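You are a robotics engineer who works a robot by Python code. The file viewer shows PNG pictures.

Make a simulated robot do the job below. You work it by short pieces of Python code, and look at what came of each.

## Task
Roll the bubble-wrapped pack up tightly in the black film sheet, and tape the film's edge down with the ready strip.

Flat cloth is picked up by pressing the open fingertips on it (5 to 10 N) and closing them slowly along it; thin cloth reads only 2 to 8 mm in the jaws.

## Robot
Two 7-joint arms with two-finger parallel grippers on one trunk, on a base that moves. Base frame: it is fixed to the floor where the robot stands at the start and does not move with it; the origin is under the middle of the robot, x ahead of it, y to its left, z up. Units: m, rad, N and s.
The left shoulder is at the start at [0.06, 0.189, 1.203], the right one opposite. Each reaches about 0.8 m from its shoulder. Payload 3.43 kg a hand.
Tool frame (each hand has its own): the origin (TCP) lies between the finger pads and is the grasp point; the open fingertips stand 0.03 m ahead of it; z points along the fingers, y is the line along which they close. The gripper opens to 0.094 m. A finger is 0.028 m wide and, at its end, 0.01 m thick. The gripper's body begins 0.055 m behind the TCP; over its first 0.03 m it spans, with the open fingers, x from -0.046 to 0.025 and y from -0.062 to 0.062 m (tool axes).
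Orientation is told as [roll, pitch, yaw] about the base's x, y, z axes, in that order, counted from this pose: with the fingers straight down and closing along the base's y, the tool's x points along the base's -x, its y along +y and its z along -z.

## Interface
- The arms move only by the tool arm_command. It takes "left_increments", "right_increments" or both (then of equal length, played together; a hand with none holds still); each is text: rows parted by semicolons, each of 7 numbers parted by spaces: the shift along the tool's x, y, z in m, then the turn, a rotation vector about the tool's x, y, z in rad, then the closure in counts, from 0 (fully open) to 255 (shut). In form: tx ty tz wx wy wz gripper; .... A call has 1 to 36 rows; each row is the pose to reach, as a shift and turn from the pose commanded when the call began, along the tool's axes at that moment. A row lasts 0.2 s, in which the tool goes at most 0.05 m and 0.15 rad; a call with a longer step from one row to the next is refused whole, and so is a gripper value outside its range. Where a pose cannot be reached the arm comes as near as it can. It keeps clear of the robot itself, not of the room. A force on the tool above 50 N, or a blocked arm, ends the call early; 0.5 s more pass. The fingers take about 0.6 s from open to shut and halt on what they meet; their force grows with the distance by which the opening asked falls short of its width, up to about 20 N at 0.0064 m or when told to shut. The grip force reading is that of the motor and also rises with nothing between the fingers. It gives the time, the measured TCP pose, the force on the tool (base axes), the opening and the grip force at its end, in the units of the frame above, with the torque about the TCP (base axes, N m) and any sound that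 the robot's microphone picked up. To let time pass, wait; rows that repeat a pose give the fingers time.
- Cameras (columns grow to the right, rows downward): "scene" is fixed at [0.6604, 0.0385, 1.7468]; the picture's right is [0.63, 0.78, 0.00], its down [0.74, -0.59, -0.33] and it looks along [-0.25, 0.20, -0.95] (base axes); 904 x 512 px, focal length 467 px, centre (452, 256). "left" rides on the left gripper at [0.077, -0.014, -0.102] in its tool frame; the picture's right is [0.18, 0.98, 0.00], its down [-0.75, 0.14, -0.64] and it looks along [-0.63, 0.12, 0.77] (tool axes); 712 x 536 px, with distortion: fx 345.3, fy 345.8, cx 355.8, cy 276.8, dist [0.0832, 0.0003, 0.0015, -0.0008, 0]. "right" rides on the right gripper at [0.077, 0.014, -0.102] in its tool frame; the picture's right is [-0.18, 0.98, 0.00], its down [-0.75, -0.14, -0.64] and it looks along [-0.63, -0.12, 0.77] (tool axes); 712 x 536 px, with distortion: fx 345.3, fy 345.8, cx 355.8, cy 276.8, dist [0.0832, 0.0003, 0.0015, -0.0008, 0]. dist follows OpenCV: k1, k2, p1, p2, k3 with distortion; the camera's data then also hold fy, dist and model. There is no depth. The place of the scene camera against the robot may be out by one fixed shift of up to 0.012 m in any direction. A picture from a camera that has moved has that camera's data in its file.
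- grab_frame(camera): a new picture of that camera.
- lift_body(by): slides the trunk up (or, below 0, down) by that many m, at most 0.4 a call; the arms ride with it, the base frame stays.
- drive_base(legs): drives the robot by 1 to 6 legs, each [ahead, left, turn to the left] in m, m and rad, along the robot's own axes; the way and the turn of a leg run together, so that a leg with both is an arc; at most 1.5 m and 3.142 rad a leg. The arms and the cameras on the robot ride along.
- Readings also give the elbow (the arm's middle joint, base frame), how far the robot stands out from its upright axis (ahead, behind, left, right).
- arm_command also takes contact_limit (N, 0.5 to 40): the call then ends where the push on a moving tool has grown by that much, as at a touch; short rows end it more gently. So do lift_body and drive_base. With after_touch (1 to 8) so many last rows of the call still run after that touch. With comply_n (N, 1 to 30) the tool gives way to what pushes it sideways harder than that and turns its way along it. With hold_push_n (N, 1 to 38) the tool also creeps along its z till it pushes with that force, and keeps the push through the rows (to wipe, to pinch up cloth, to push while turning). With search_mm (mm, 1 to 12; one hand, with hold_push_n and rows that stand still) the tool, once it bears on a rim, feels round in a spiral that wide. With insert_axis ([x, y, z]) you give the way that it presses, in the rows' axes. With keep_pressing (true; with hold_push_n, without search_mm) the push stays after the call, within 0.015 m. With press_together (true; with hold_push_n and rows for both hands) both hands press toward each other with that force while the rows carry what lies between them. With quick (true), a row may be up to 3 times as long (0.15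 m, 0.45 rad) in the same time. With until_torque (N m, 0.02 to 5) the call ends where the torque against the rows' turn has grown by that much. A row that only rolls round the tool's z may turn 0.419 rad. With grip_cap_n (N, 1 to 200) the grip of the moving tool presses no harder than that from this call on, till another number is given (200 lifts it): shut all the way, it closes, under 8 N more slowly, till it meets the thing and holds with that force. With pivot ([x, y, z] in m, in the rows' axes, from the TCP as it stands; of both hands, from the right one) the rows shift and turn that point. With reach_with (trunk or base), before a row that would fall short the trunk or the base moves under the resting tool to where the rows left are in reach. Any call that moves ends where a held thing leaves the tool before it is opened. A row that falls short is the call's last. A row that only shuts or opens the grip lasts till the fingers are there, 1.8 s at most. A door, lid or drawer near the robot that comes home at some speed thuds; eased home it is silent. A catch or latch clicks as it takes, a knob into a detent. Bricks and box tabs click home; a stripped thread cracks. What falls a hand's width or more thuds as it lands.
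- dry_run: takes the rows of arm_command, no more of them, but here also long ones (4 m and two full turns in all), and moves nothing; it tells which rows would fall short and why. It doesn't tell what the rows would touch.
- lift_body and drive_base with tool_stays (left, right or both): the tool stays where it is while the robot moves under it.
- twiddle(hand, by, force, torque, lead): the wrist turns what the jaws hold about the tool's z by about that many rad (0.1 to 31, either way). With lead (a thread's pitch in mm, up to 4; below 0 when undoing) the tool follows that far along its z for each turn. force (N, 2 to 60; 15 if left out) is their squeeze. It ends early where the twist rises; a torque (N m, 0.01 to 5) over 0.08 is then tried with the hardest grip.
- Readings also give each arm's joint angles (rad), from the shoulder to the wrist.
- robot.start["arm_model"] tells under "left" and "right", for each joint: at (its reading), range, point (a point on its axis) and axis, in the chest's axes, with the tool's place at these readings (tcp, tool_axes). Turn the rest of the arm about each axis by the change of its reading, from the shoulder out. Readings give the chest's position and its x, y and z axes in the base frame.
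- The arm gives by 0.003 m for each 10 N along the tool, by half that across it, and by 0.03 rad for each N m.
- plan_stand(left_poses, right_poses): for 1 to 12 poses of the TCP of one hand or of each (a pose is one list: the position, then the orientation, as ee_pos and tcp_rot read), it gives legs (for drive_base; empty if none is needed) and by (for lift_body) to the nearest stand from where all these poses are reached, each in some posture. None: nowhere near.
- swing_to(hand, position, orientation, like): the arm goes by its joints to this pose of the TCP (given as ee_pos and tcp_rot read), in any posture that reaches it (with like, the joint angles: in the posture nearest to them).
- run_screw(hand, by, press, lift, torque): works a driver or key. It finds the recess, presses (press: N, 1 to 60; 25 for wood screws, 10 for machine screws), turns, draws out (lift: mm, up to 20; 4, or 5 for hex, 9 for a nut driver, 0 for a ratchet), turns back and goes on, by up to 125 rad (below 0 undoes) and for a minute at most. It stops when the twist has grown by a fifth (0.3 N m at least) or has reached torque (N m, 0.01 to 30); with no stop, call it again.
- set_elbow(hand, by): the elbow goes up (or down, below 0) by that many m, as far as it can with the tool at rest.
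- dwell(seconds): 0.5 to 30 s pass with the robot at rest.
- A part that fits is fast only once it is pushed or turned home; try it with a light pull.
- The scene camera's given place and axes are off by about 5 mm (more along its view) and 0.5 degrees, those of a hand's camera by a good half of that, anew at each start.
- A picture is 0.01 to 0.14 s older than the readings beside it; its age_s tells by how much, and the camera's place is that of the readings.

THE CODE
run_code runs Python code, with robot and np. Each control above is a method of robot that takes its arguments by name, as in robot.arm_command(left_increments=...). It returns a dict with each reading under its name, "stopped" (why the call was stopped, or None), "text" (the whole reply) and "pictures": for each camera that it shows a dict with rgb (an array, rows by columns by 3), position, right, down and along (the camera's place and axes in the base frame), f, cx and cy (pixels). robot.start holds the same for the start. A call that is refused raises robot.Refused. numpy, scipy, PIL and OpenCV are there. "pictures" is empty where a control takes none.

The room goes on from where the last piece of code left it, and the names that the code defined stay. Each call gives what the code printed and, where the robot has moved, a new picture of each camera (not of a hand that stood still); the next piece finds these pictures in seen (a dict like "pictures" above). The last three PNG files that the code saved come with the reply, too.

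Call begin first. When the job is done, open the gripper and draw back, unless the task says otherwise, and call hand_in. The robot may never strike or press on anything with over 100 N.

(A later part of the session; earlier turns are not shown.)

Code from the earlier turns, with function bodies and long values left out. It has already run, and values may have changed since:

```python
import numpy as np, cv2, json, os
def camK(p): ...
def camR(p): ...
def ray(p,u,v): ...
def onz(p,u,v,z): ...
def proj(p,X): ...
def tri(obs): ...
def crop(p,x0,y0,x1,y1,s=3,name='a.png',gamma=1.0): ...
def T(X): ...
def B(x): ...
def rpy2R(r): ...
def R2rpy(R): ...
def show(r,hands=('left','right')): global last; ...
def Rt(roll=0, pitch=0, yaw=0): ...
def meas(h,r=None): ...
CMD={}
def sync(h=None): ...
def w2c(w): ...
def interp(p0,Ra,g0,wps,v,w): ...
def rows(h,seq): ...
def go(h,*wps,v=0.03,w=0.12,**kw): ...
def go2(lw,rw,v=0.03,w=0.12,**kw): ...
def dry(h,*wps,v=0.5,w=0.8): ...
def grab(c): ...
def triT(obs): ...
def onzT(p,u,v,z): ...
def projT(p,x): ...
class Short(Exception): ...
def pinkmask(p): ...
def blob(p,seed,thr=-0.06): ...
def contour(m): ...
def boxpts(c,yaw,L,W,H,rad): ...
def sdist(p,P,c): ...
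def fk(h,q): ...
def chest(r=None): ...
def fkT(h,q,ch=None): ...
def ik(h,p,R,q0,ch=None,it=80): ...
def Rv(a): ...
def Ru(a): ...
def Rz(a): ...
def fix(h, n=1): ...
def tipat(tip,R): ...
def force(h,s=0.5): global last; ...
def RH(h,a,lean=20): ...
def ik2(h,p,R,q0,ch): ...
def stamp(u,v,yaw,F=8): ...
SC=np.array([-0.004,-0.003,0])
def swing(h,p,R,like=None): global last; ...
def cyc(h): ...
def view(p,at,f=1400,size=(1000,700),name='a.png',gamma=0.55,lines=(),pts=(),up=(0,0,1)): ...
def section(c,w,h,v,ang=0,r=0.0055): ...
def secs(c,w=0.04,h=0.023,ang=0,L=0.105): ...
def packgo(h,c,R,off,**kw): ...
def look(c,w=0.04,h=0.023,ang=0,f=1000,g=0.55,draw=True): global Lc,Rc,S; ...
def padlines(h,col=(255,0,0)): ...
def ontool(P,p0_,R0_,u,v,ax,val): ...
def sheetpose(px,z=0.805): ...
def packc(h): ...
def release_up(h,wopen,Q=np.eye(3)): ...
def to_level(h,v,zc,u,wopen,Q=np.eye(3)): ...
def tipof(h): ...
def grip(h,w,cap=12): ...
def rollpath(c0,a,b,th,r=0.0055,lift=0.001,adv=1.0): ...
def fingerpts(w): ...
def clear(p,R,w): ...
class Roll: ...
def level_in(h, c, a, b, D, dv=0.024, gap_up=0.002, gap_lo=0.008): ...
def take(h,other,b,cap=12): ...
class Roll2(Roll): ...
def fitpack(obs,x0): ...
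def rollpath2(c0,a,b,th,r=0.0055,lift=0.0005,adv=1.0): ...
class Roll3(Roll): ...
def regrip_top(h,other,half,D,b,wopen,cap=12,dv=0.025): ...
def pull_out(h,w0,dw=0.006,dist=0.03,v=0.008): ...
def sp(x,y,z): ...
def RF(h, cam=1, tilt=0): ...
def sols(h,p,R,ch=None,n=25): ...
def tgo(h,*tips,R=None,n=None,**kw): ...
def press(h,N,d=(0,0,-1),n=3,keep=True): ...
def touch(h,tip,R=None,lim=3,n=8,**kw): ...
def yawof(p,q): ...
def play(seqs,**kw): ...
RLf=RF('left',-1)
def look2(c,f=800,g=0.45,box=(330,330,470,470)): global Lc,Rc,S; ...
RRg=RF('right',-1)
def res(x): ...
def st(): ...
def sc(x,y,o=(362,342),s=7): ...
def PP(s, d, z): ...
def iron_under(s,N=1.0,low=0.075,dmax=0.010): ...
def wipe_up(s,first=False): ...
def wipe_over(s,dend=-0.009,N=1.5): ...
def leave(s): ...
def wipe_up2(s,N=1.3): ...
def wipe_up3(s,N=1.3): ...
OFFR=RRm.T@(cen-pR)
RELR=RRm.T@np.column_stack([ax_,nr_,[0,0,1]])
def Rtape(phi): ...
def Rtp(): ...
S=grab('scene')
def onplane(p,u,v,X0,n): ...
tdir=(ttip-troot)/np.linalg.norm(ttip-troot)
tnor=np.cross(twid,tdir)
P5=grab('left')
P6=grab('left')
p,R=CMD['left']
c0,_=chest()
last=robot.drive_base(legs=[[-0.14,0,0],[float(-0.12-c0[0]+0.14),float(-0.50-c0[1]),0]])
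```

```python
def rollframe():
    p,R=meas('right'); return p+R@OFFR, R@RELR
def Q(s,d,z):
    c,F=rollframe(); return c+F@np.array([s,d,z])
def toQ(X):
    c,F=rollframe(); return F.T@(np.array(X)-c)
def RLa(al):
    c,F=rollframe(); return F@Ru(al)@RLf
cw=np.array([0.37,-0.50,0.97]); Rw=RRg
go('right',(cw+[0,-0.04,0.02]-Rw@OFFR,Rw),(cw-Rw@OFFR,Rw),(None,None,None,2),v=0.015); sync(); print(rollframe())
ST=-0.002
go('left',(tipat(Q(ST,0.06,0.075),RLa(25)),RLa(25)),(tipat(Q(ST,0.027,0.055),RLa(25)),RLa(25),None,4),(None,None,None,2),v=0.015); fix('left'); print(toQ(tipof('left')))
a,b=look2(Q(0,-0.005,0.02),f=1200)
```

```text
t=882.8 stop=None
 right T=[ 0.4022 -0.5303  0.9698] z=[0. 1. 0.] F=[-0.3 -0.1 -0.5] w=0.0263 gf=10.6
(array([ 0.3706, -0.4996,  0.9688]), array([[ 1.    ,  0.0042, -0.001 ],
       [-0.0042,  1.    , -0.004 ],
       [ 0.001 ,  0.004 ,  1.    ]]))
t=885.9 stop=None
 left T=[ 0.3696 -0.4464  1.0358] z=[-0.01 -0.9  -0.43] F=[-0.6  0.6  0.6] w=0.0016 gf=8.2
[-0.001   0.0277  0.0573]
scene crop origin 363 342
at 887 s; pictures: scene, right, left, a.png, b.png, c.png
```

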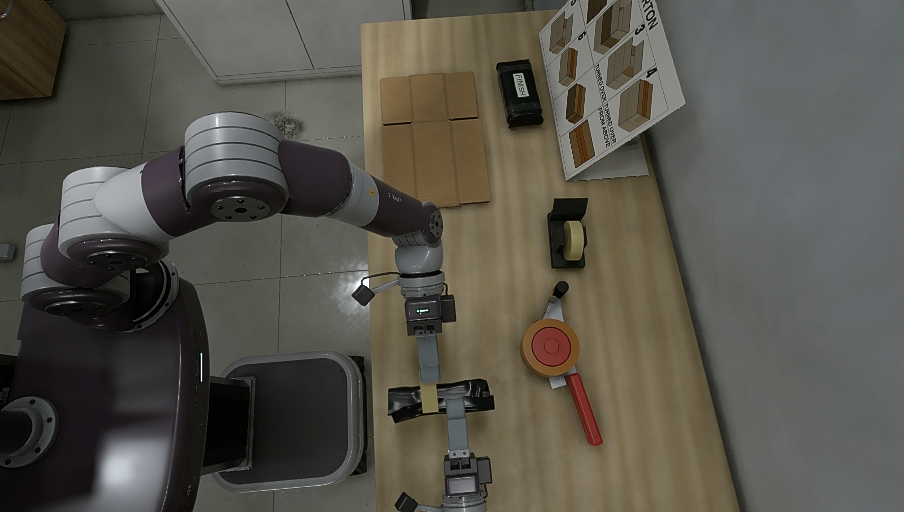

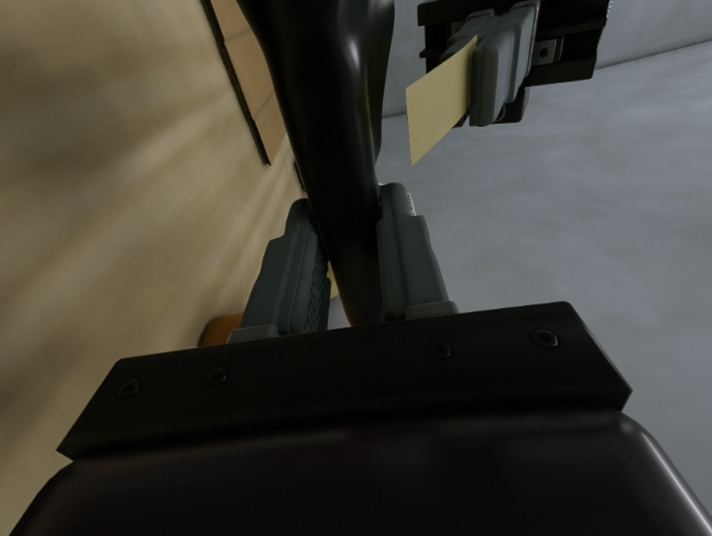

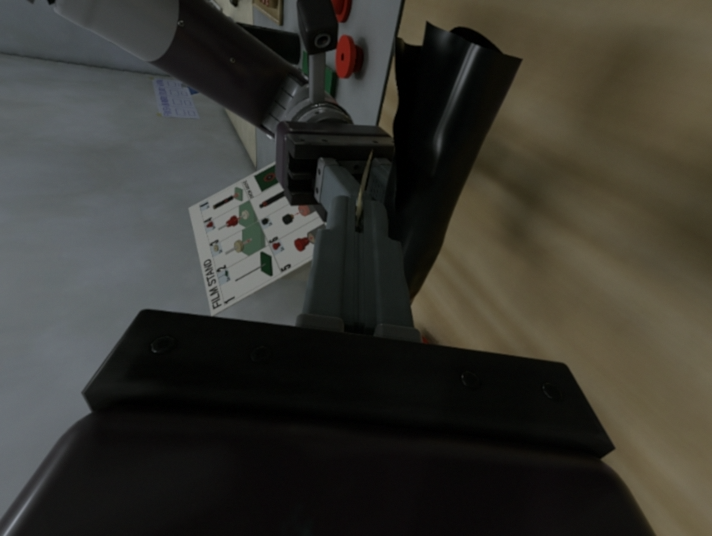

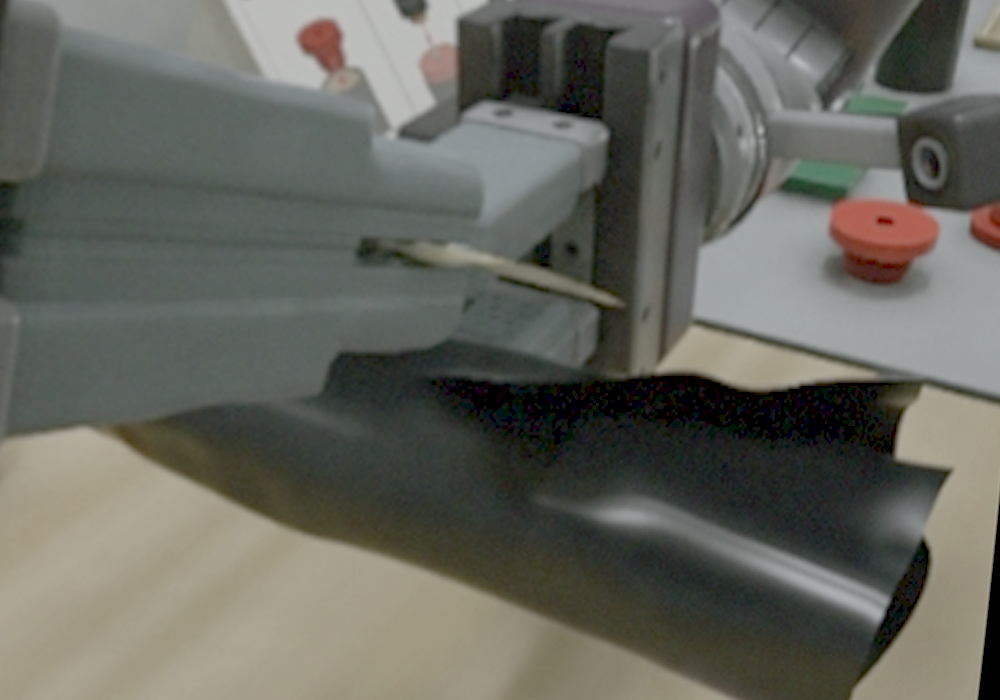

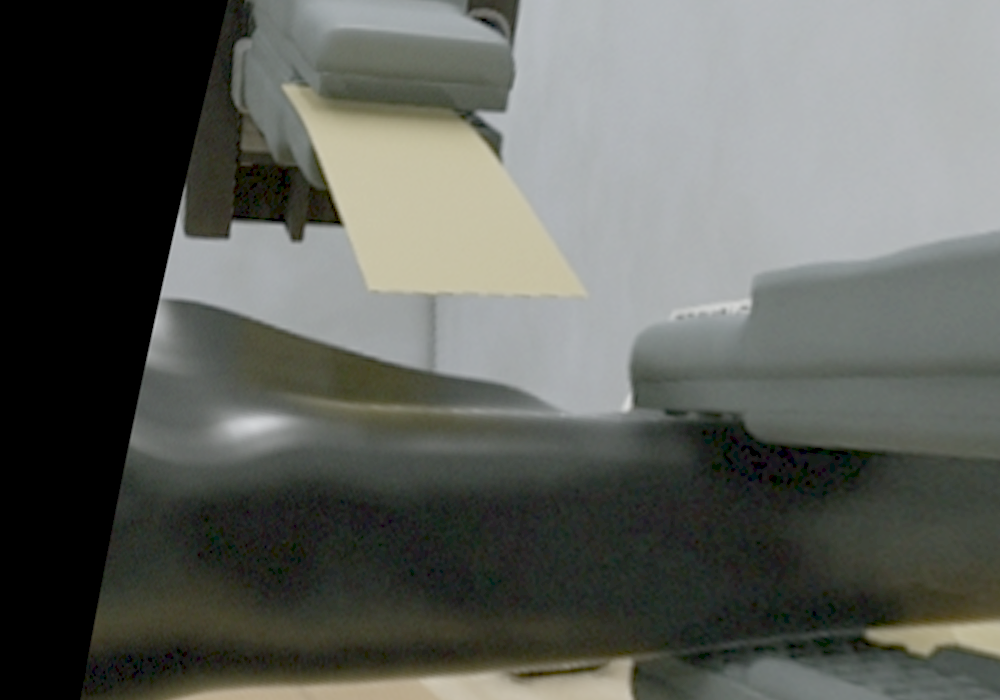

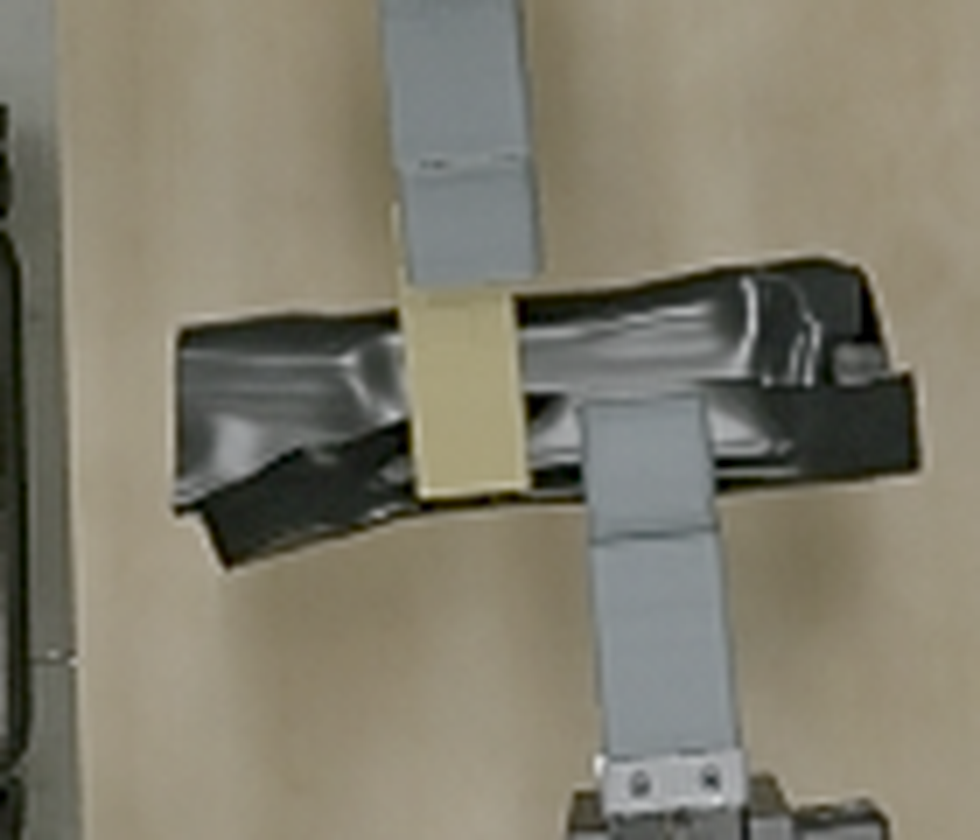

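```python
X,e=triT([(b,368,292),(a,624,307)]); print('free near corner',toQ(X),e)
c_,F_=rollframe()
Xf=onplane(b,587,297,X,F_[:,1]); print('free far corner',toQ(Xf))
pL,RL_=meas('left'); print('in tool',RL_.T@(X-tipof('left')),RL_.T@(Xf-tipof('left')))
o=(363,342)
def scq(x,y,z): return toQ(onzT(S,o[0]+x/7,o[1]+y/7,c_[2]+z)+SC)
print('scene: right fingertip',scq(582,405,0.02),scq(707,394,0.02),' (true tip',toQ(tipof('right')),')')
print('scene: tape end',scq(420,498,0.027),scq(530,489,0.027),'held end',scq(392,203,0.063))
print('scene: sides',scq(550,293,0.008),scq(550,503,0.008),'edge',scq(535,397,0.017),scq(400,422,0.02),'ends',scq(178,420,0.01),scq(880,320,0.01),scq(915,420,0.01))
```

```text
free near corner [-0.0171 -0.0166  0.026 ] [0.0011 0.0011]
free far corner [ 0.0057 -0.0166  0.0253]
in tool [0.0165 0.0096 0.0532] [-0.0063  0.0102  0.0537]
scene: right fingertip [ 0.0203 -0.0028  0.02  ] [ 0.0481 -0.0027  0.02  ]  (true tip [ 0.0317 -0.0006  0.001 ] )
scene: tape end [-0.0163 -0.0196  0.0271] [ 0.0077 -0.0196  0.0271] held end [-0.0166  0.0402  0.0628]
scene: sides [0.0147 0.0224 0.0079] [ 0.0115 -0.0228  0.0081] edge [ 0.0099 -0.0002  0.017 ] [-0.0202 -0.0032  0.02  ] ends [-0.0704  0.0014  0.0101] [0.0888 0.0105 0.0099] [ 0.0944 -0.0116  0.01  ]
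at 887 s; pictures: none, as the robot has not moved
```

```python
ST=0.002
def lq(s,d,z,al,n=3,**kw):
    go('left',(tipat(Q(s,d,z),RLa(al)),RLa(al),None,n),quiet=True,**kw); sync(); print('  tipQ',toQ(tipof('left')),'F',T(last['left_wrist_force']).round(1),last['left_gripper_width'])
sync()
lq(ST,0.022,0.042,10,n=5); lq(ST,0.022,0.036,10,n=3)
a,b=look2(Q(0,-0.005,0.02),f=1200)
```

```text
tipQ [0.0017 0.0212 0.0396] F [0.5 0.9 1.1] 0.0016
  tipQ [0.0012 0.0222 0.036 ] F [0.1 0.3 0.1] 0.0016
scene crop origin 363 342
at 889 s; pictures: scene, left, a.png, b.png, c.png
```

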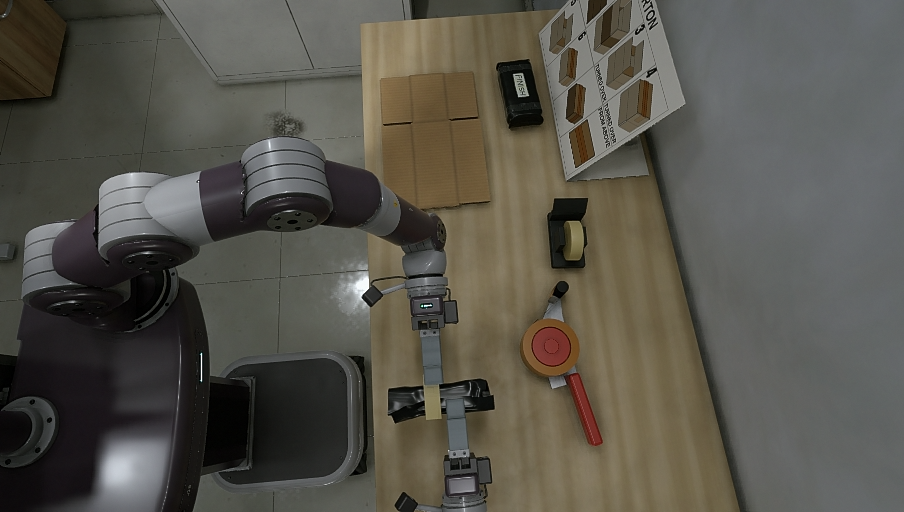

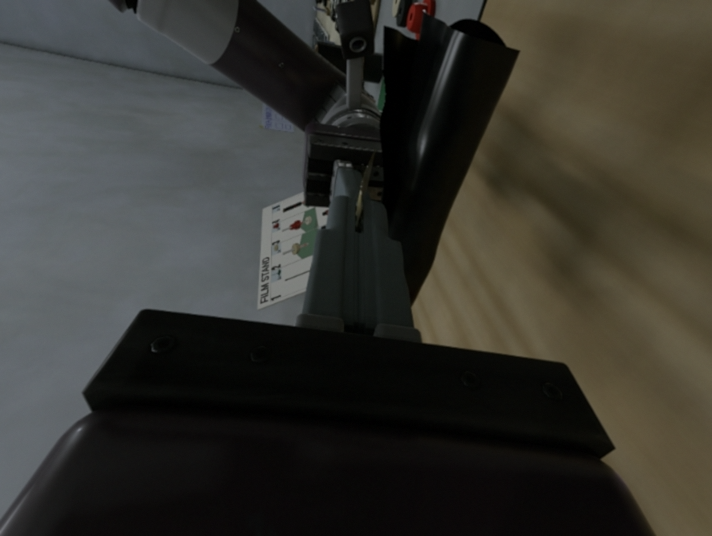

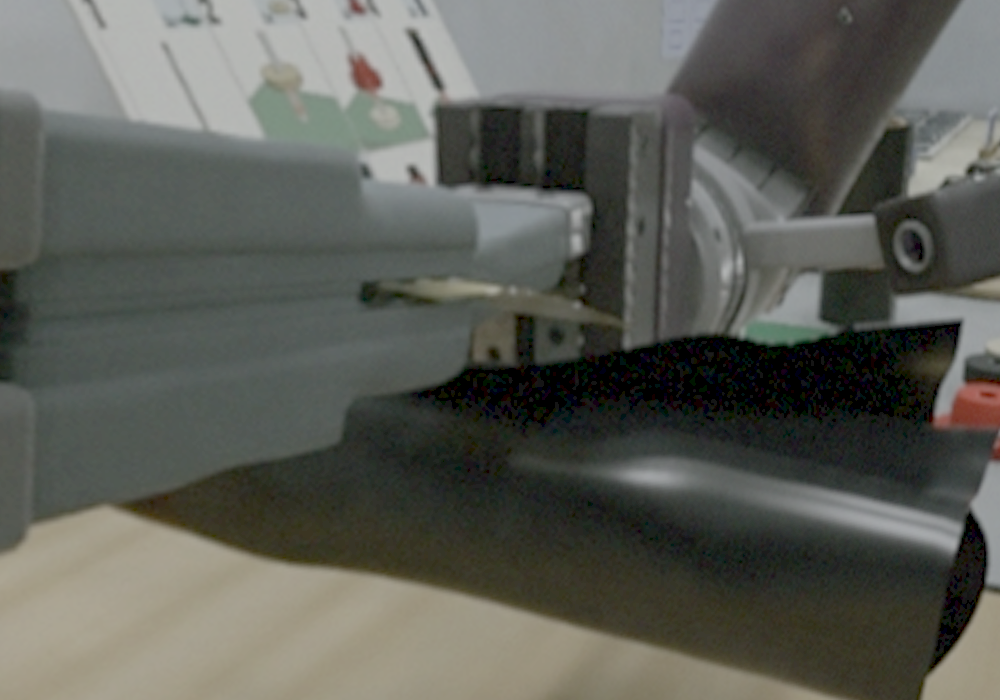

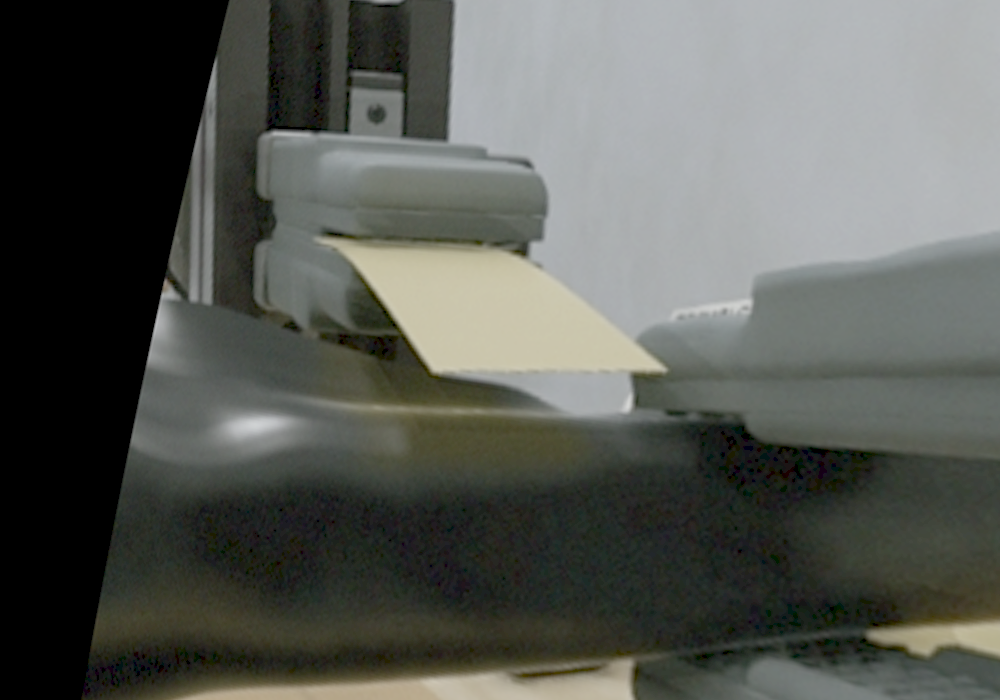

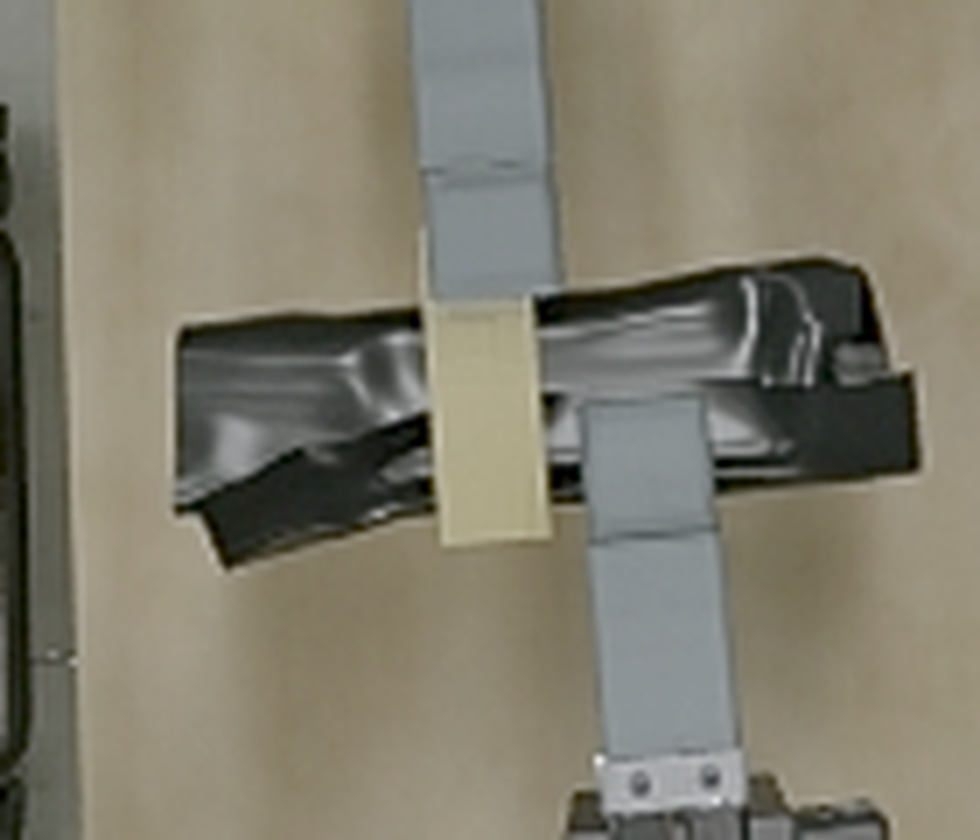

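```python
lq(0.0015,0.022,0.0255,10,n=6,contact_limit=3)
a,b=look2(Q(0,-0.005,0.015),f=1500)
```

```text
tipQ [0.0005 0.0228 0.0263] F [-0.4  1.3  1.2] 0.0016
scene crop origin 363 342
at 891 s; pictures: scene, left, a.png, b.png, c.png
```

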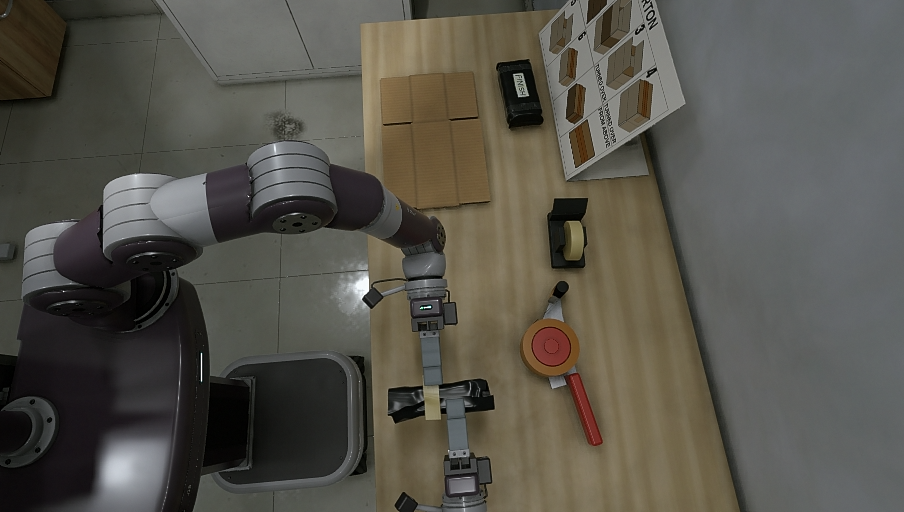

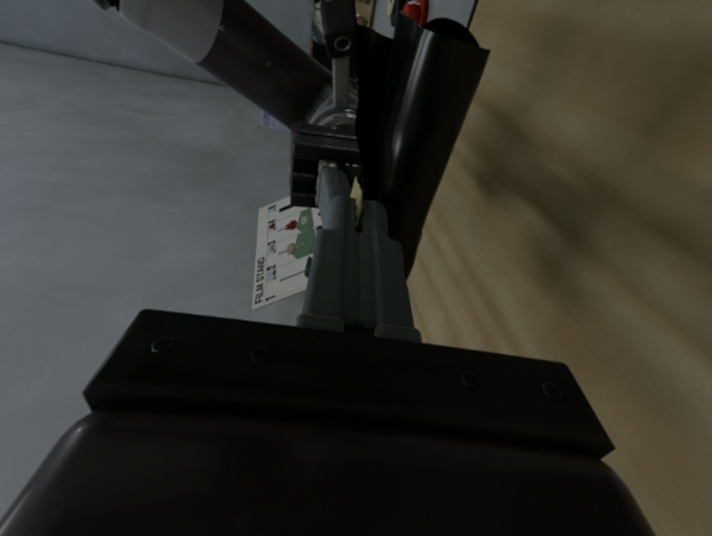

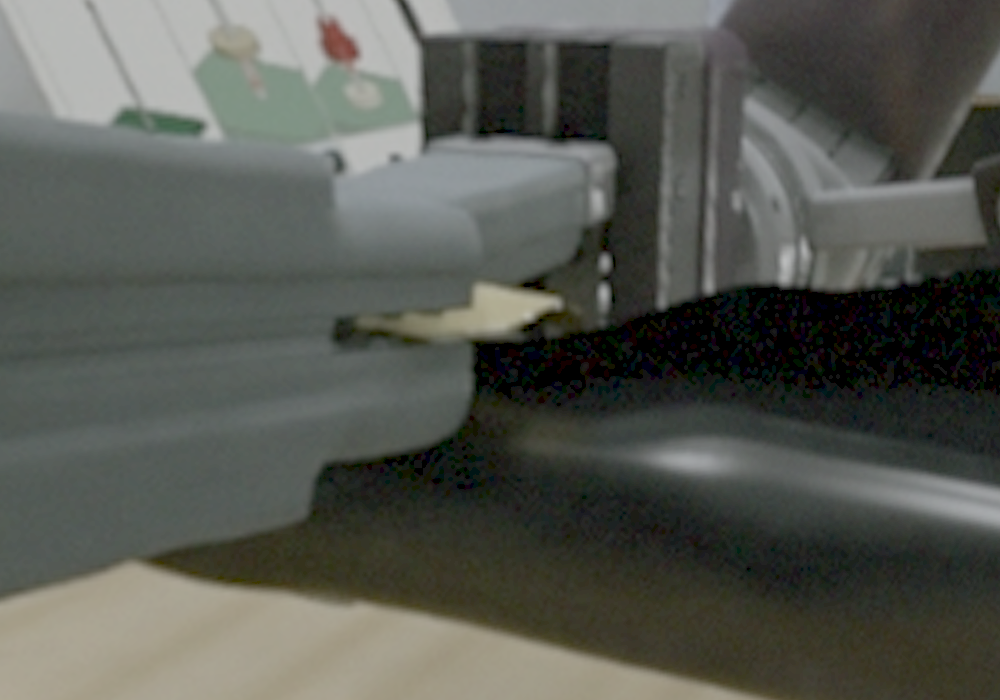

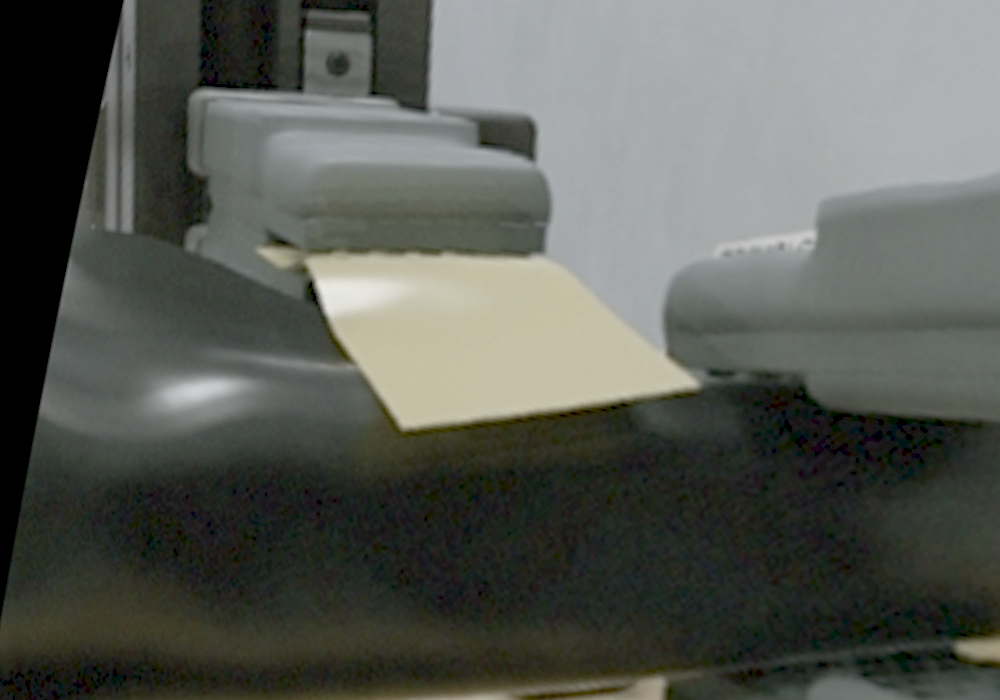

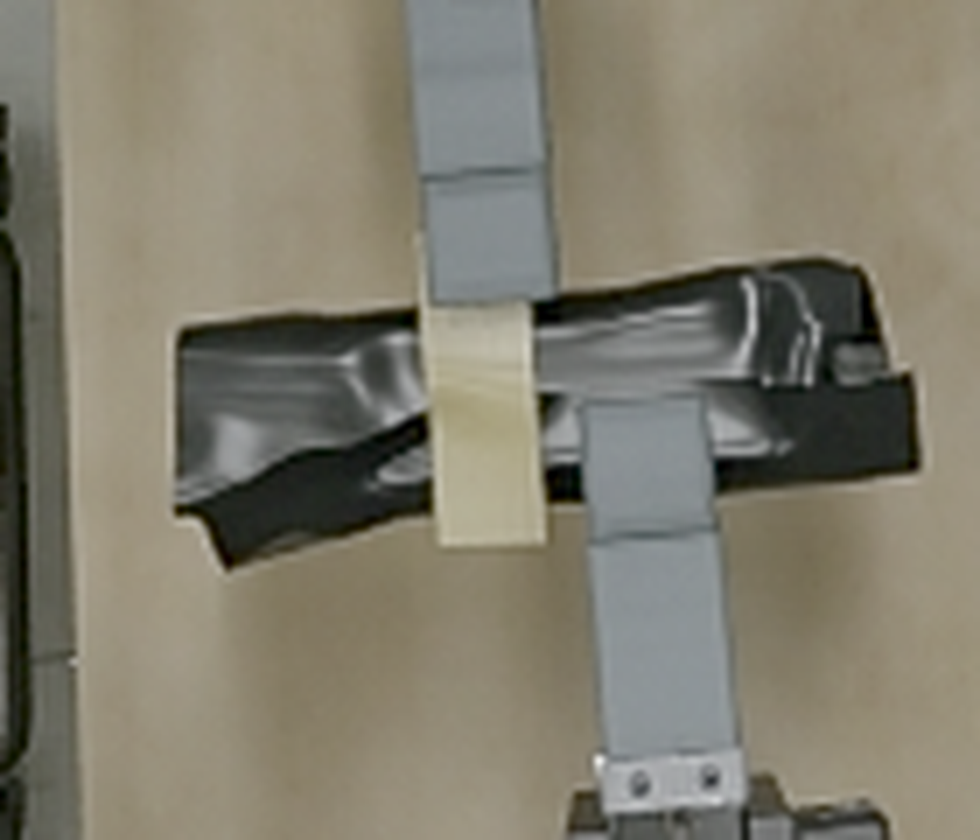

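```python
lq(0.0012,0.0255,0.0235,8,n=4,contact_limit=3)
a,b=look2(Q(0,-0.005,0.015),f=1500)
```

```text
tipQ [0.003  0.0245 0.0226] F [-0.2 -1.6 -1.3] 0.0016
scene crop origin 363 342
at 892 s; pictures: scene, left, a.png, b.png, c.png
```

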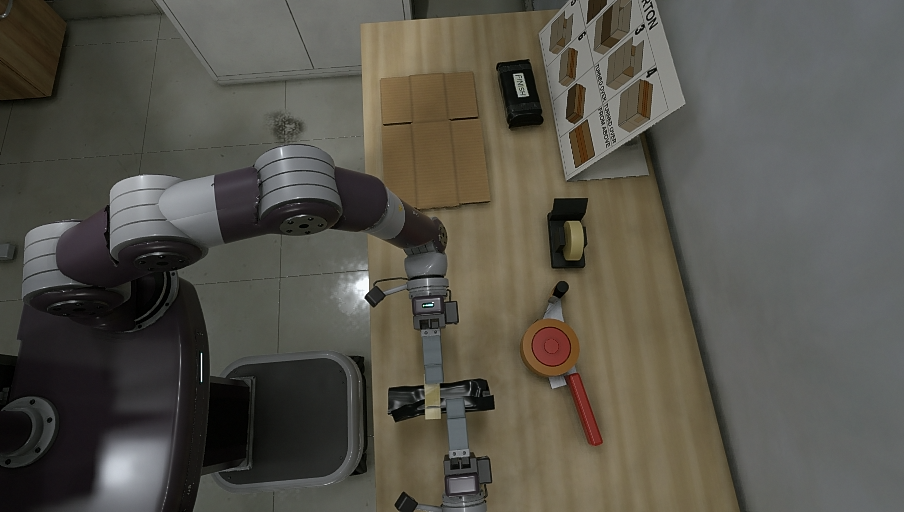

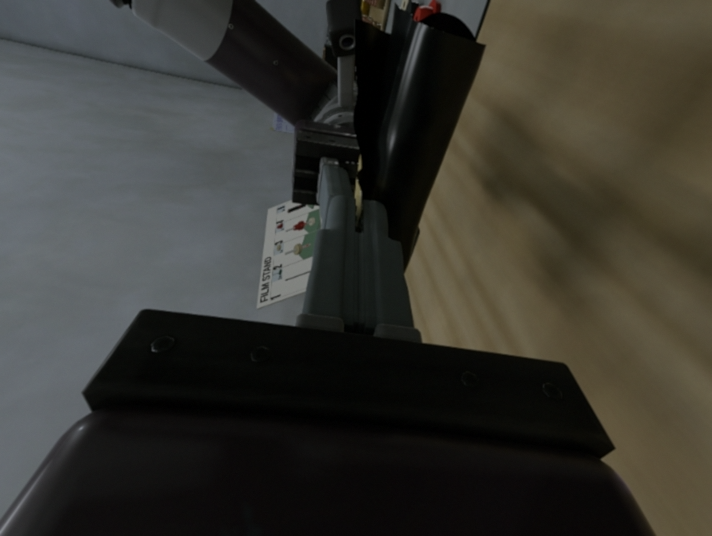

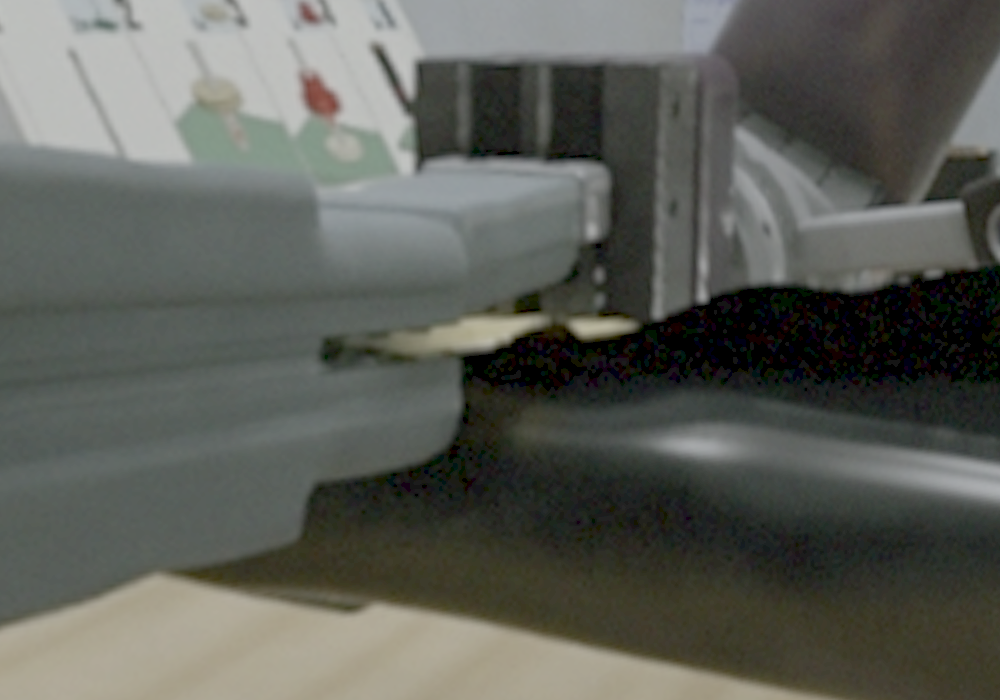

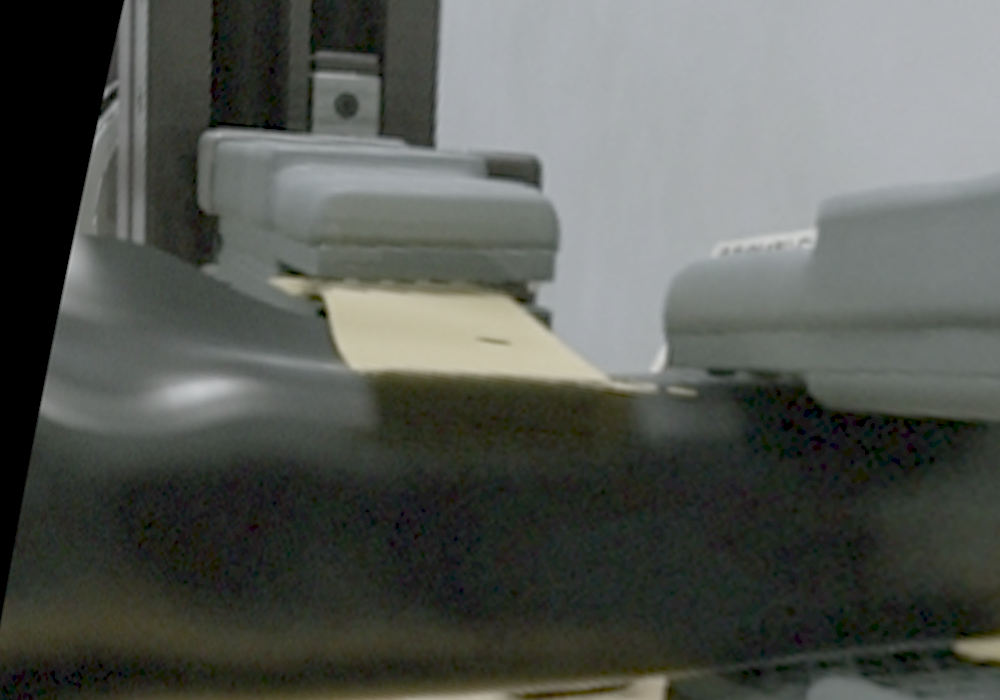

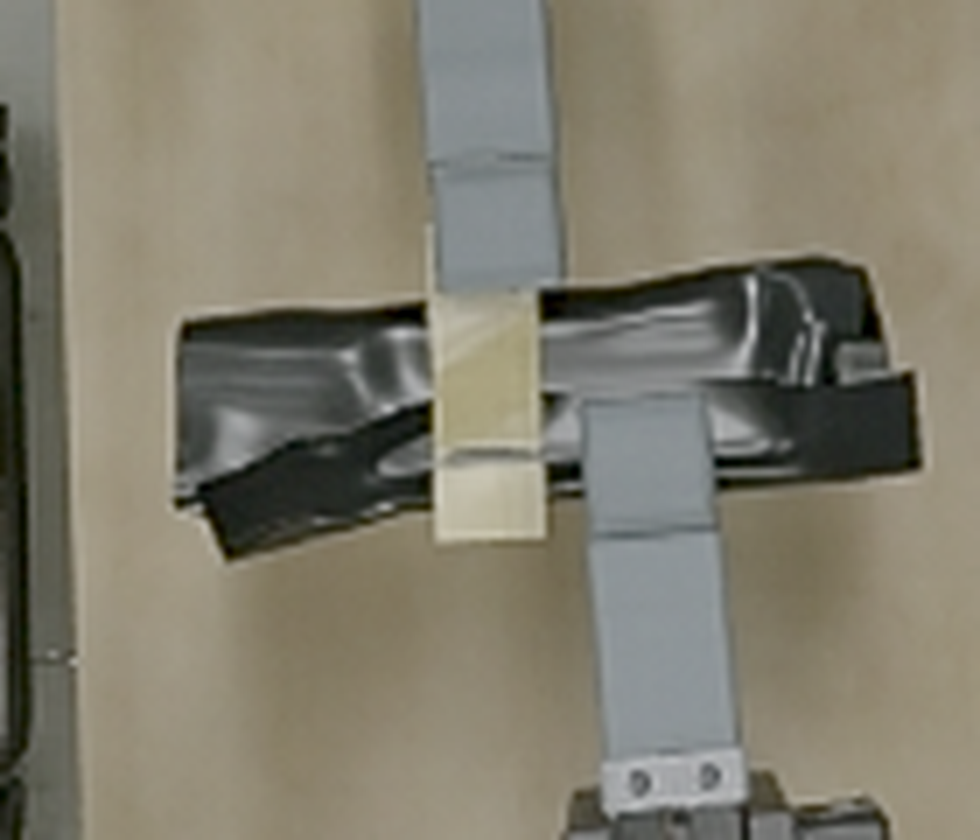

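```python
lq(0.0018,0.0258,0.0175,4,n=4,contact_limit=4)
lq(0.0018,0.0258,0.012,0,n=4,contact_limit=4)
a,b=look2(Q(0,-0.005,0.015),f=1500)
```

```text
tipQ [0.0016 0.027  0.0178] F [ 0.2 -1.6  0.9] 0.0016
  tipQ [0.0031 0.0261 0.0122] F [-0.2  1.2  0.2] 0.0016
scene crop origin 362 342
at 894 s; pictures: scene, left, a.png, b.png, c.png
```

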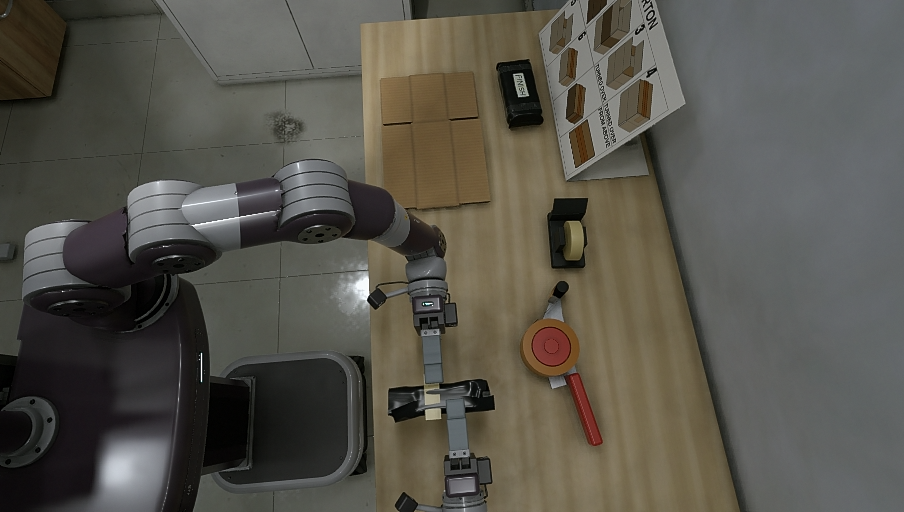

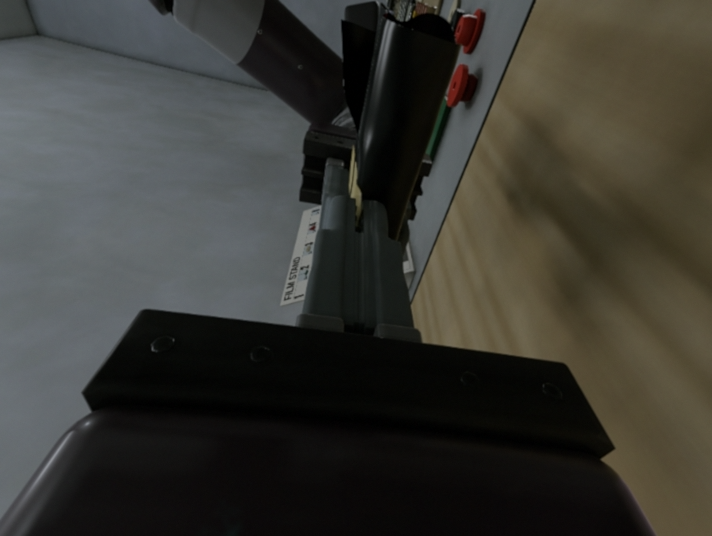

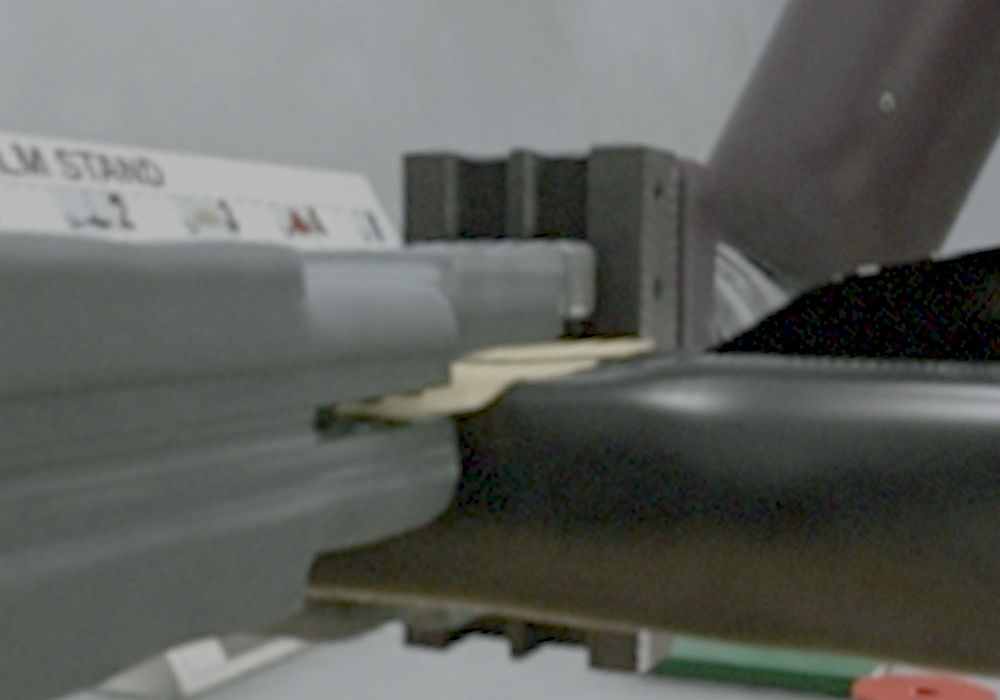

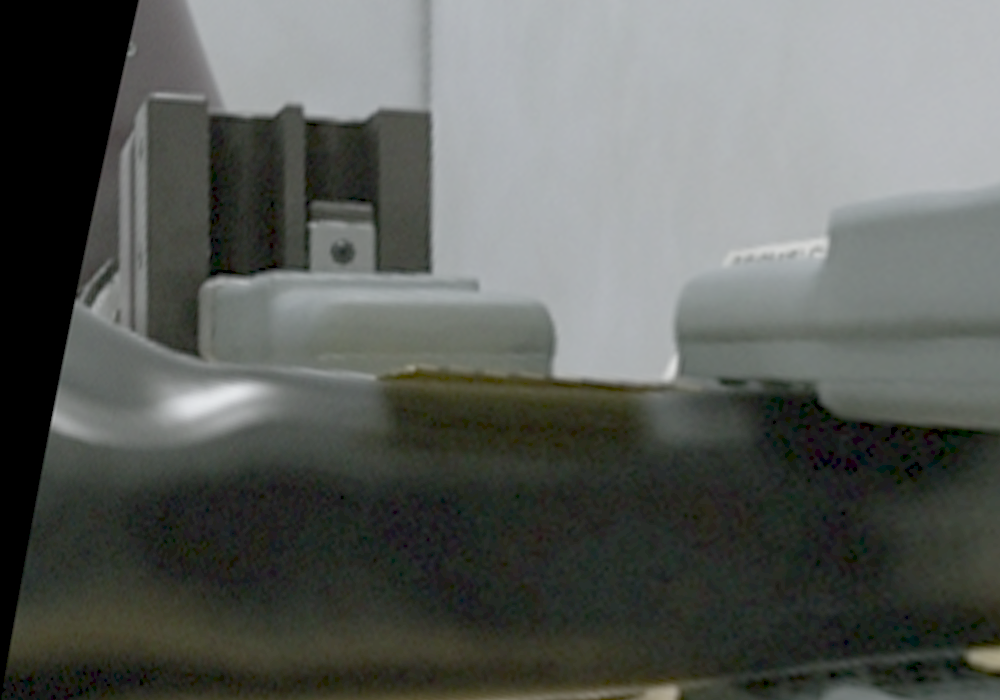

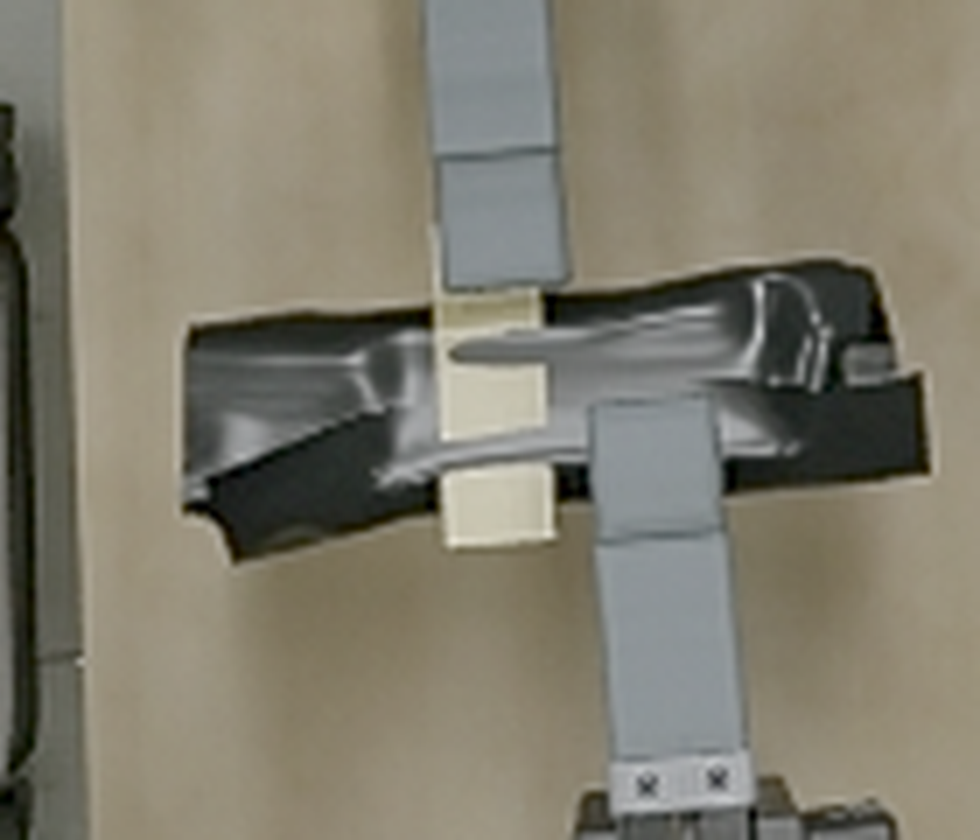

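```python
sync(); R0_=RLa(0)
go('left',(tipat(Q(0.002,0.0255,0.0115),R0_),R0_,w2c(0.006),3),(tipat(Q(0.002,0.0235,0.005),R0_),R0_,w2c(0.020),6),grip_cap_n=200,contact_limit=6,quiet=True); sync(); print(toQ(tipof('left')),T(last['left_wrist_force']),last['left_gripper_width'],last['stopped'])
Lc=grab('left'); view(Lc,Q(0,0.015,0.0),f=1500,name='d.png',gamma=0.45)
go('left',(tipat(Q(0.002,0.0235,-0.001),R0_),R0_,w2c(0.040),8),contact_limit=6,quiet=True); sync(); print(toQ(tipof('left')),T(last['left_wrist_force']),last['left_gripper_width'],last['stopped'])
Lc=grab('left'); view(Lc,Q(0,0.015,0.0),f=1500,name='a.png',gamma=0.45)
S=grab('scene'); crop(S,362,342,502,462,7,'c.png',0.6)
```

```text
[0.0005 0.0245 0.0029] [0.6038 0.8919 0.1   ] 0.0197 None
[0.0026 0.0219 0.0014] [ 0.414   0.2803 -0.6   ] 0.0427 None
at 899 s; pictures: scene, left, d.png, a.png, c.png
```

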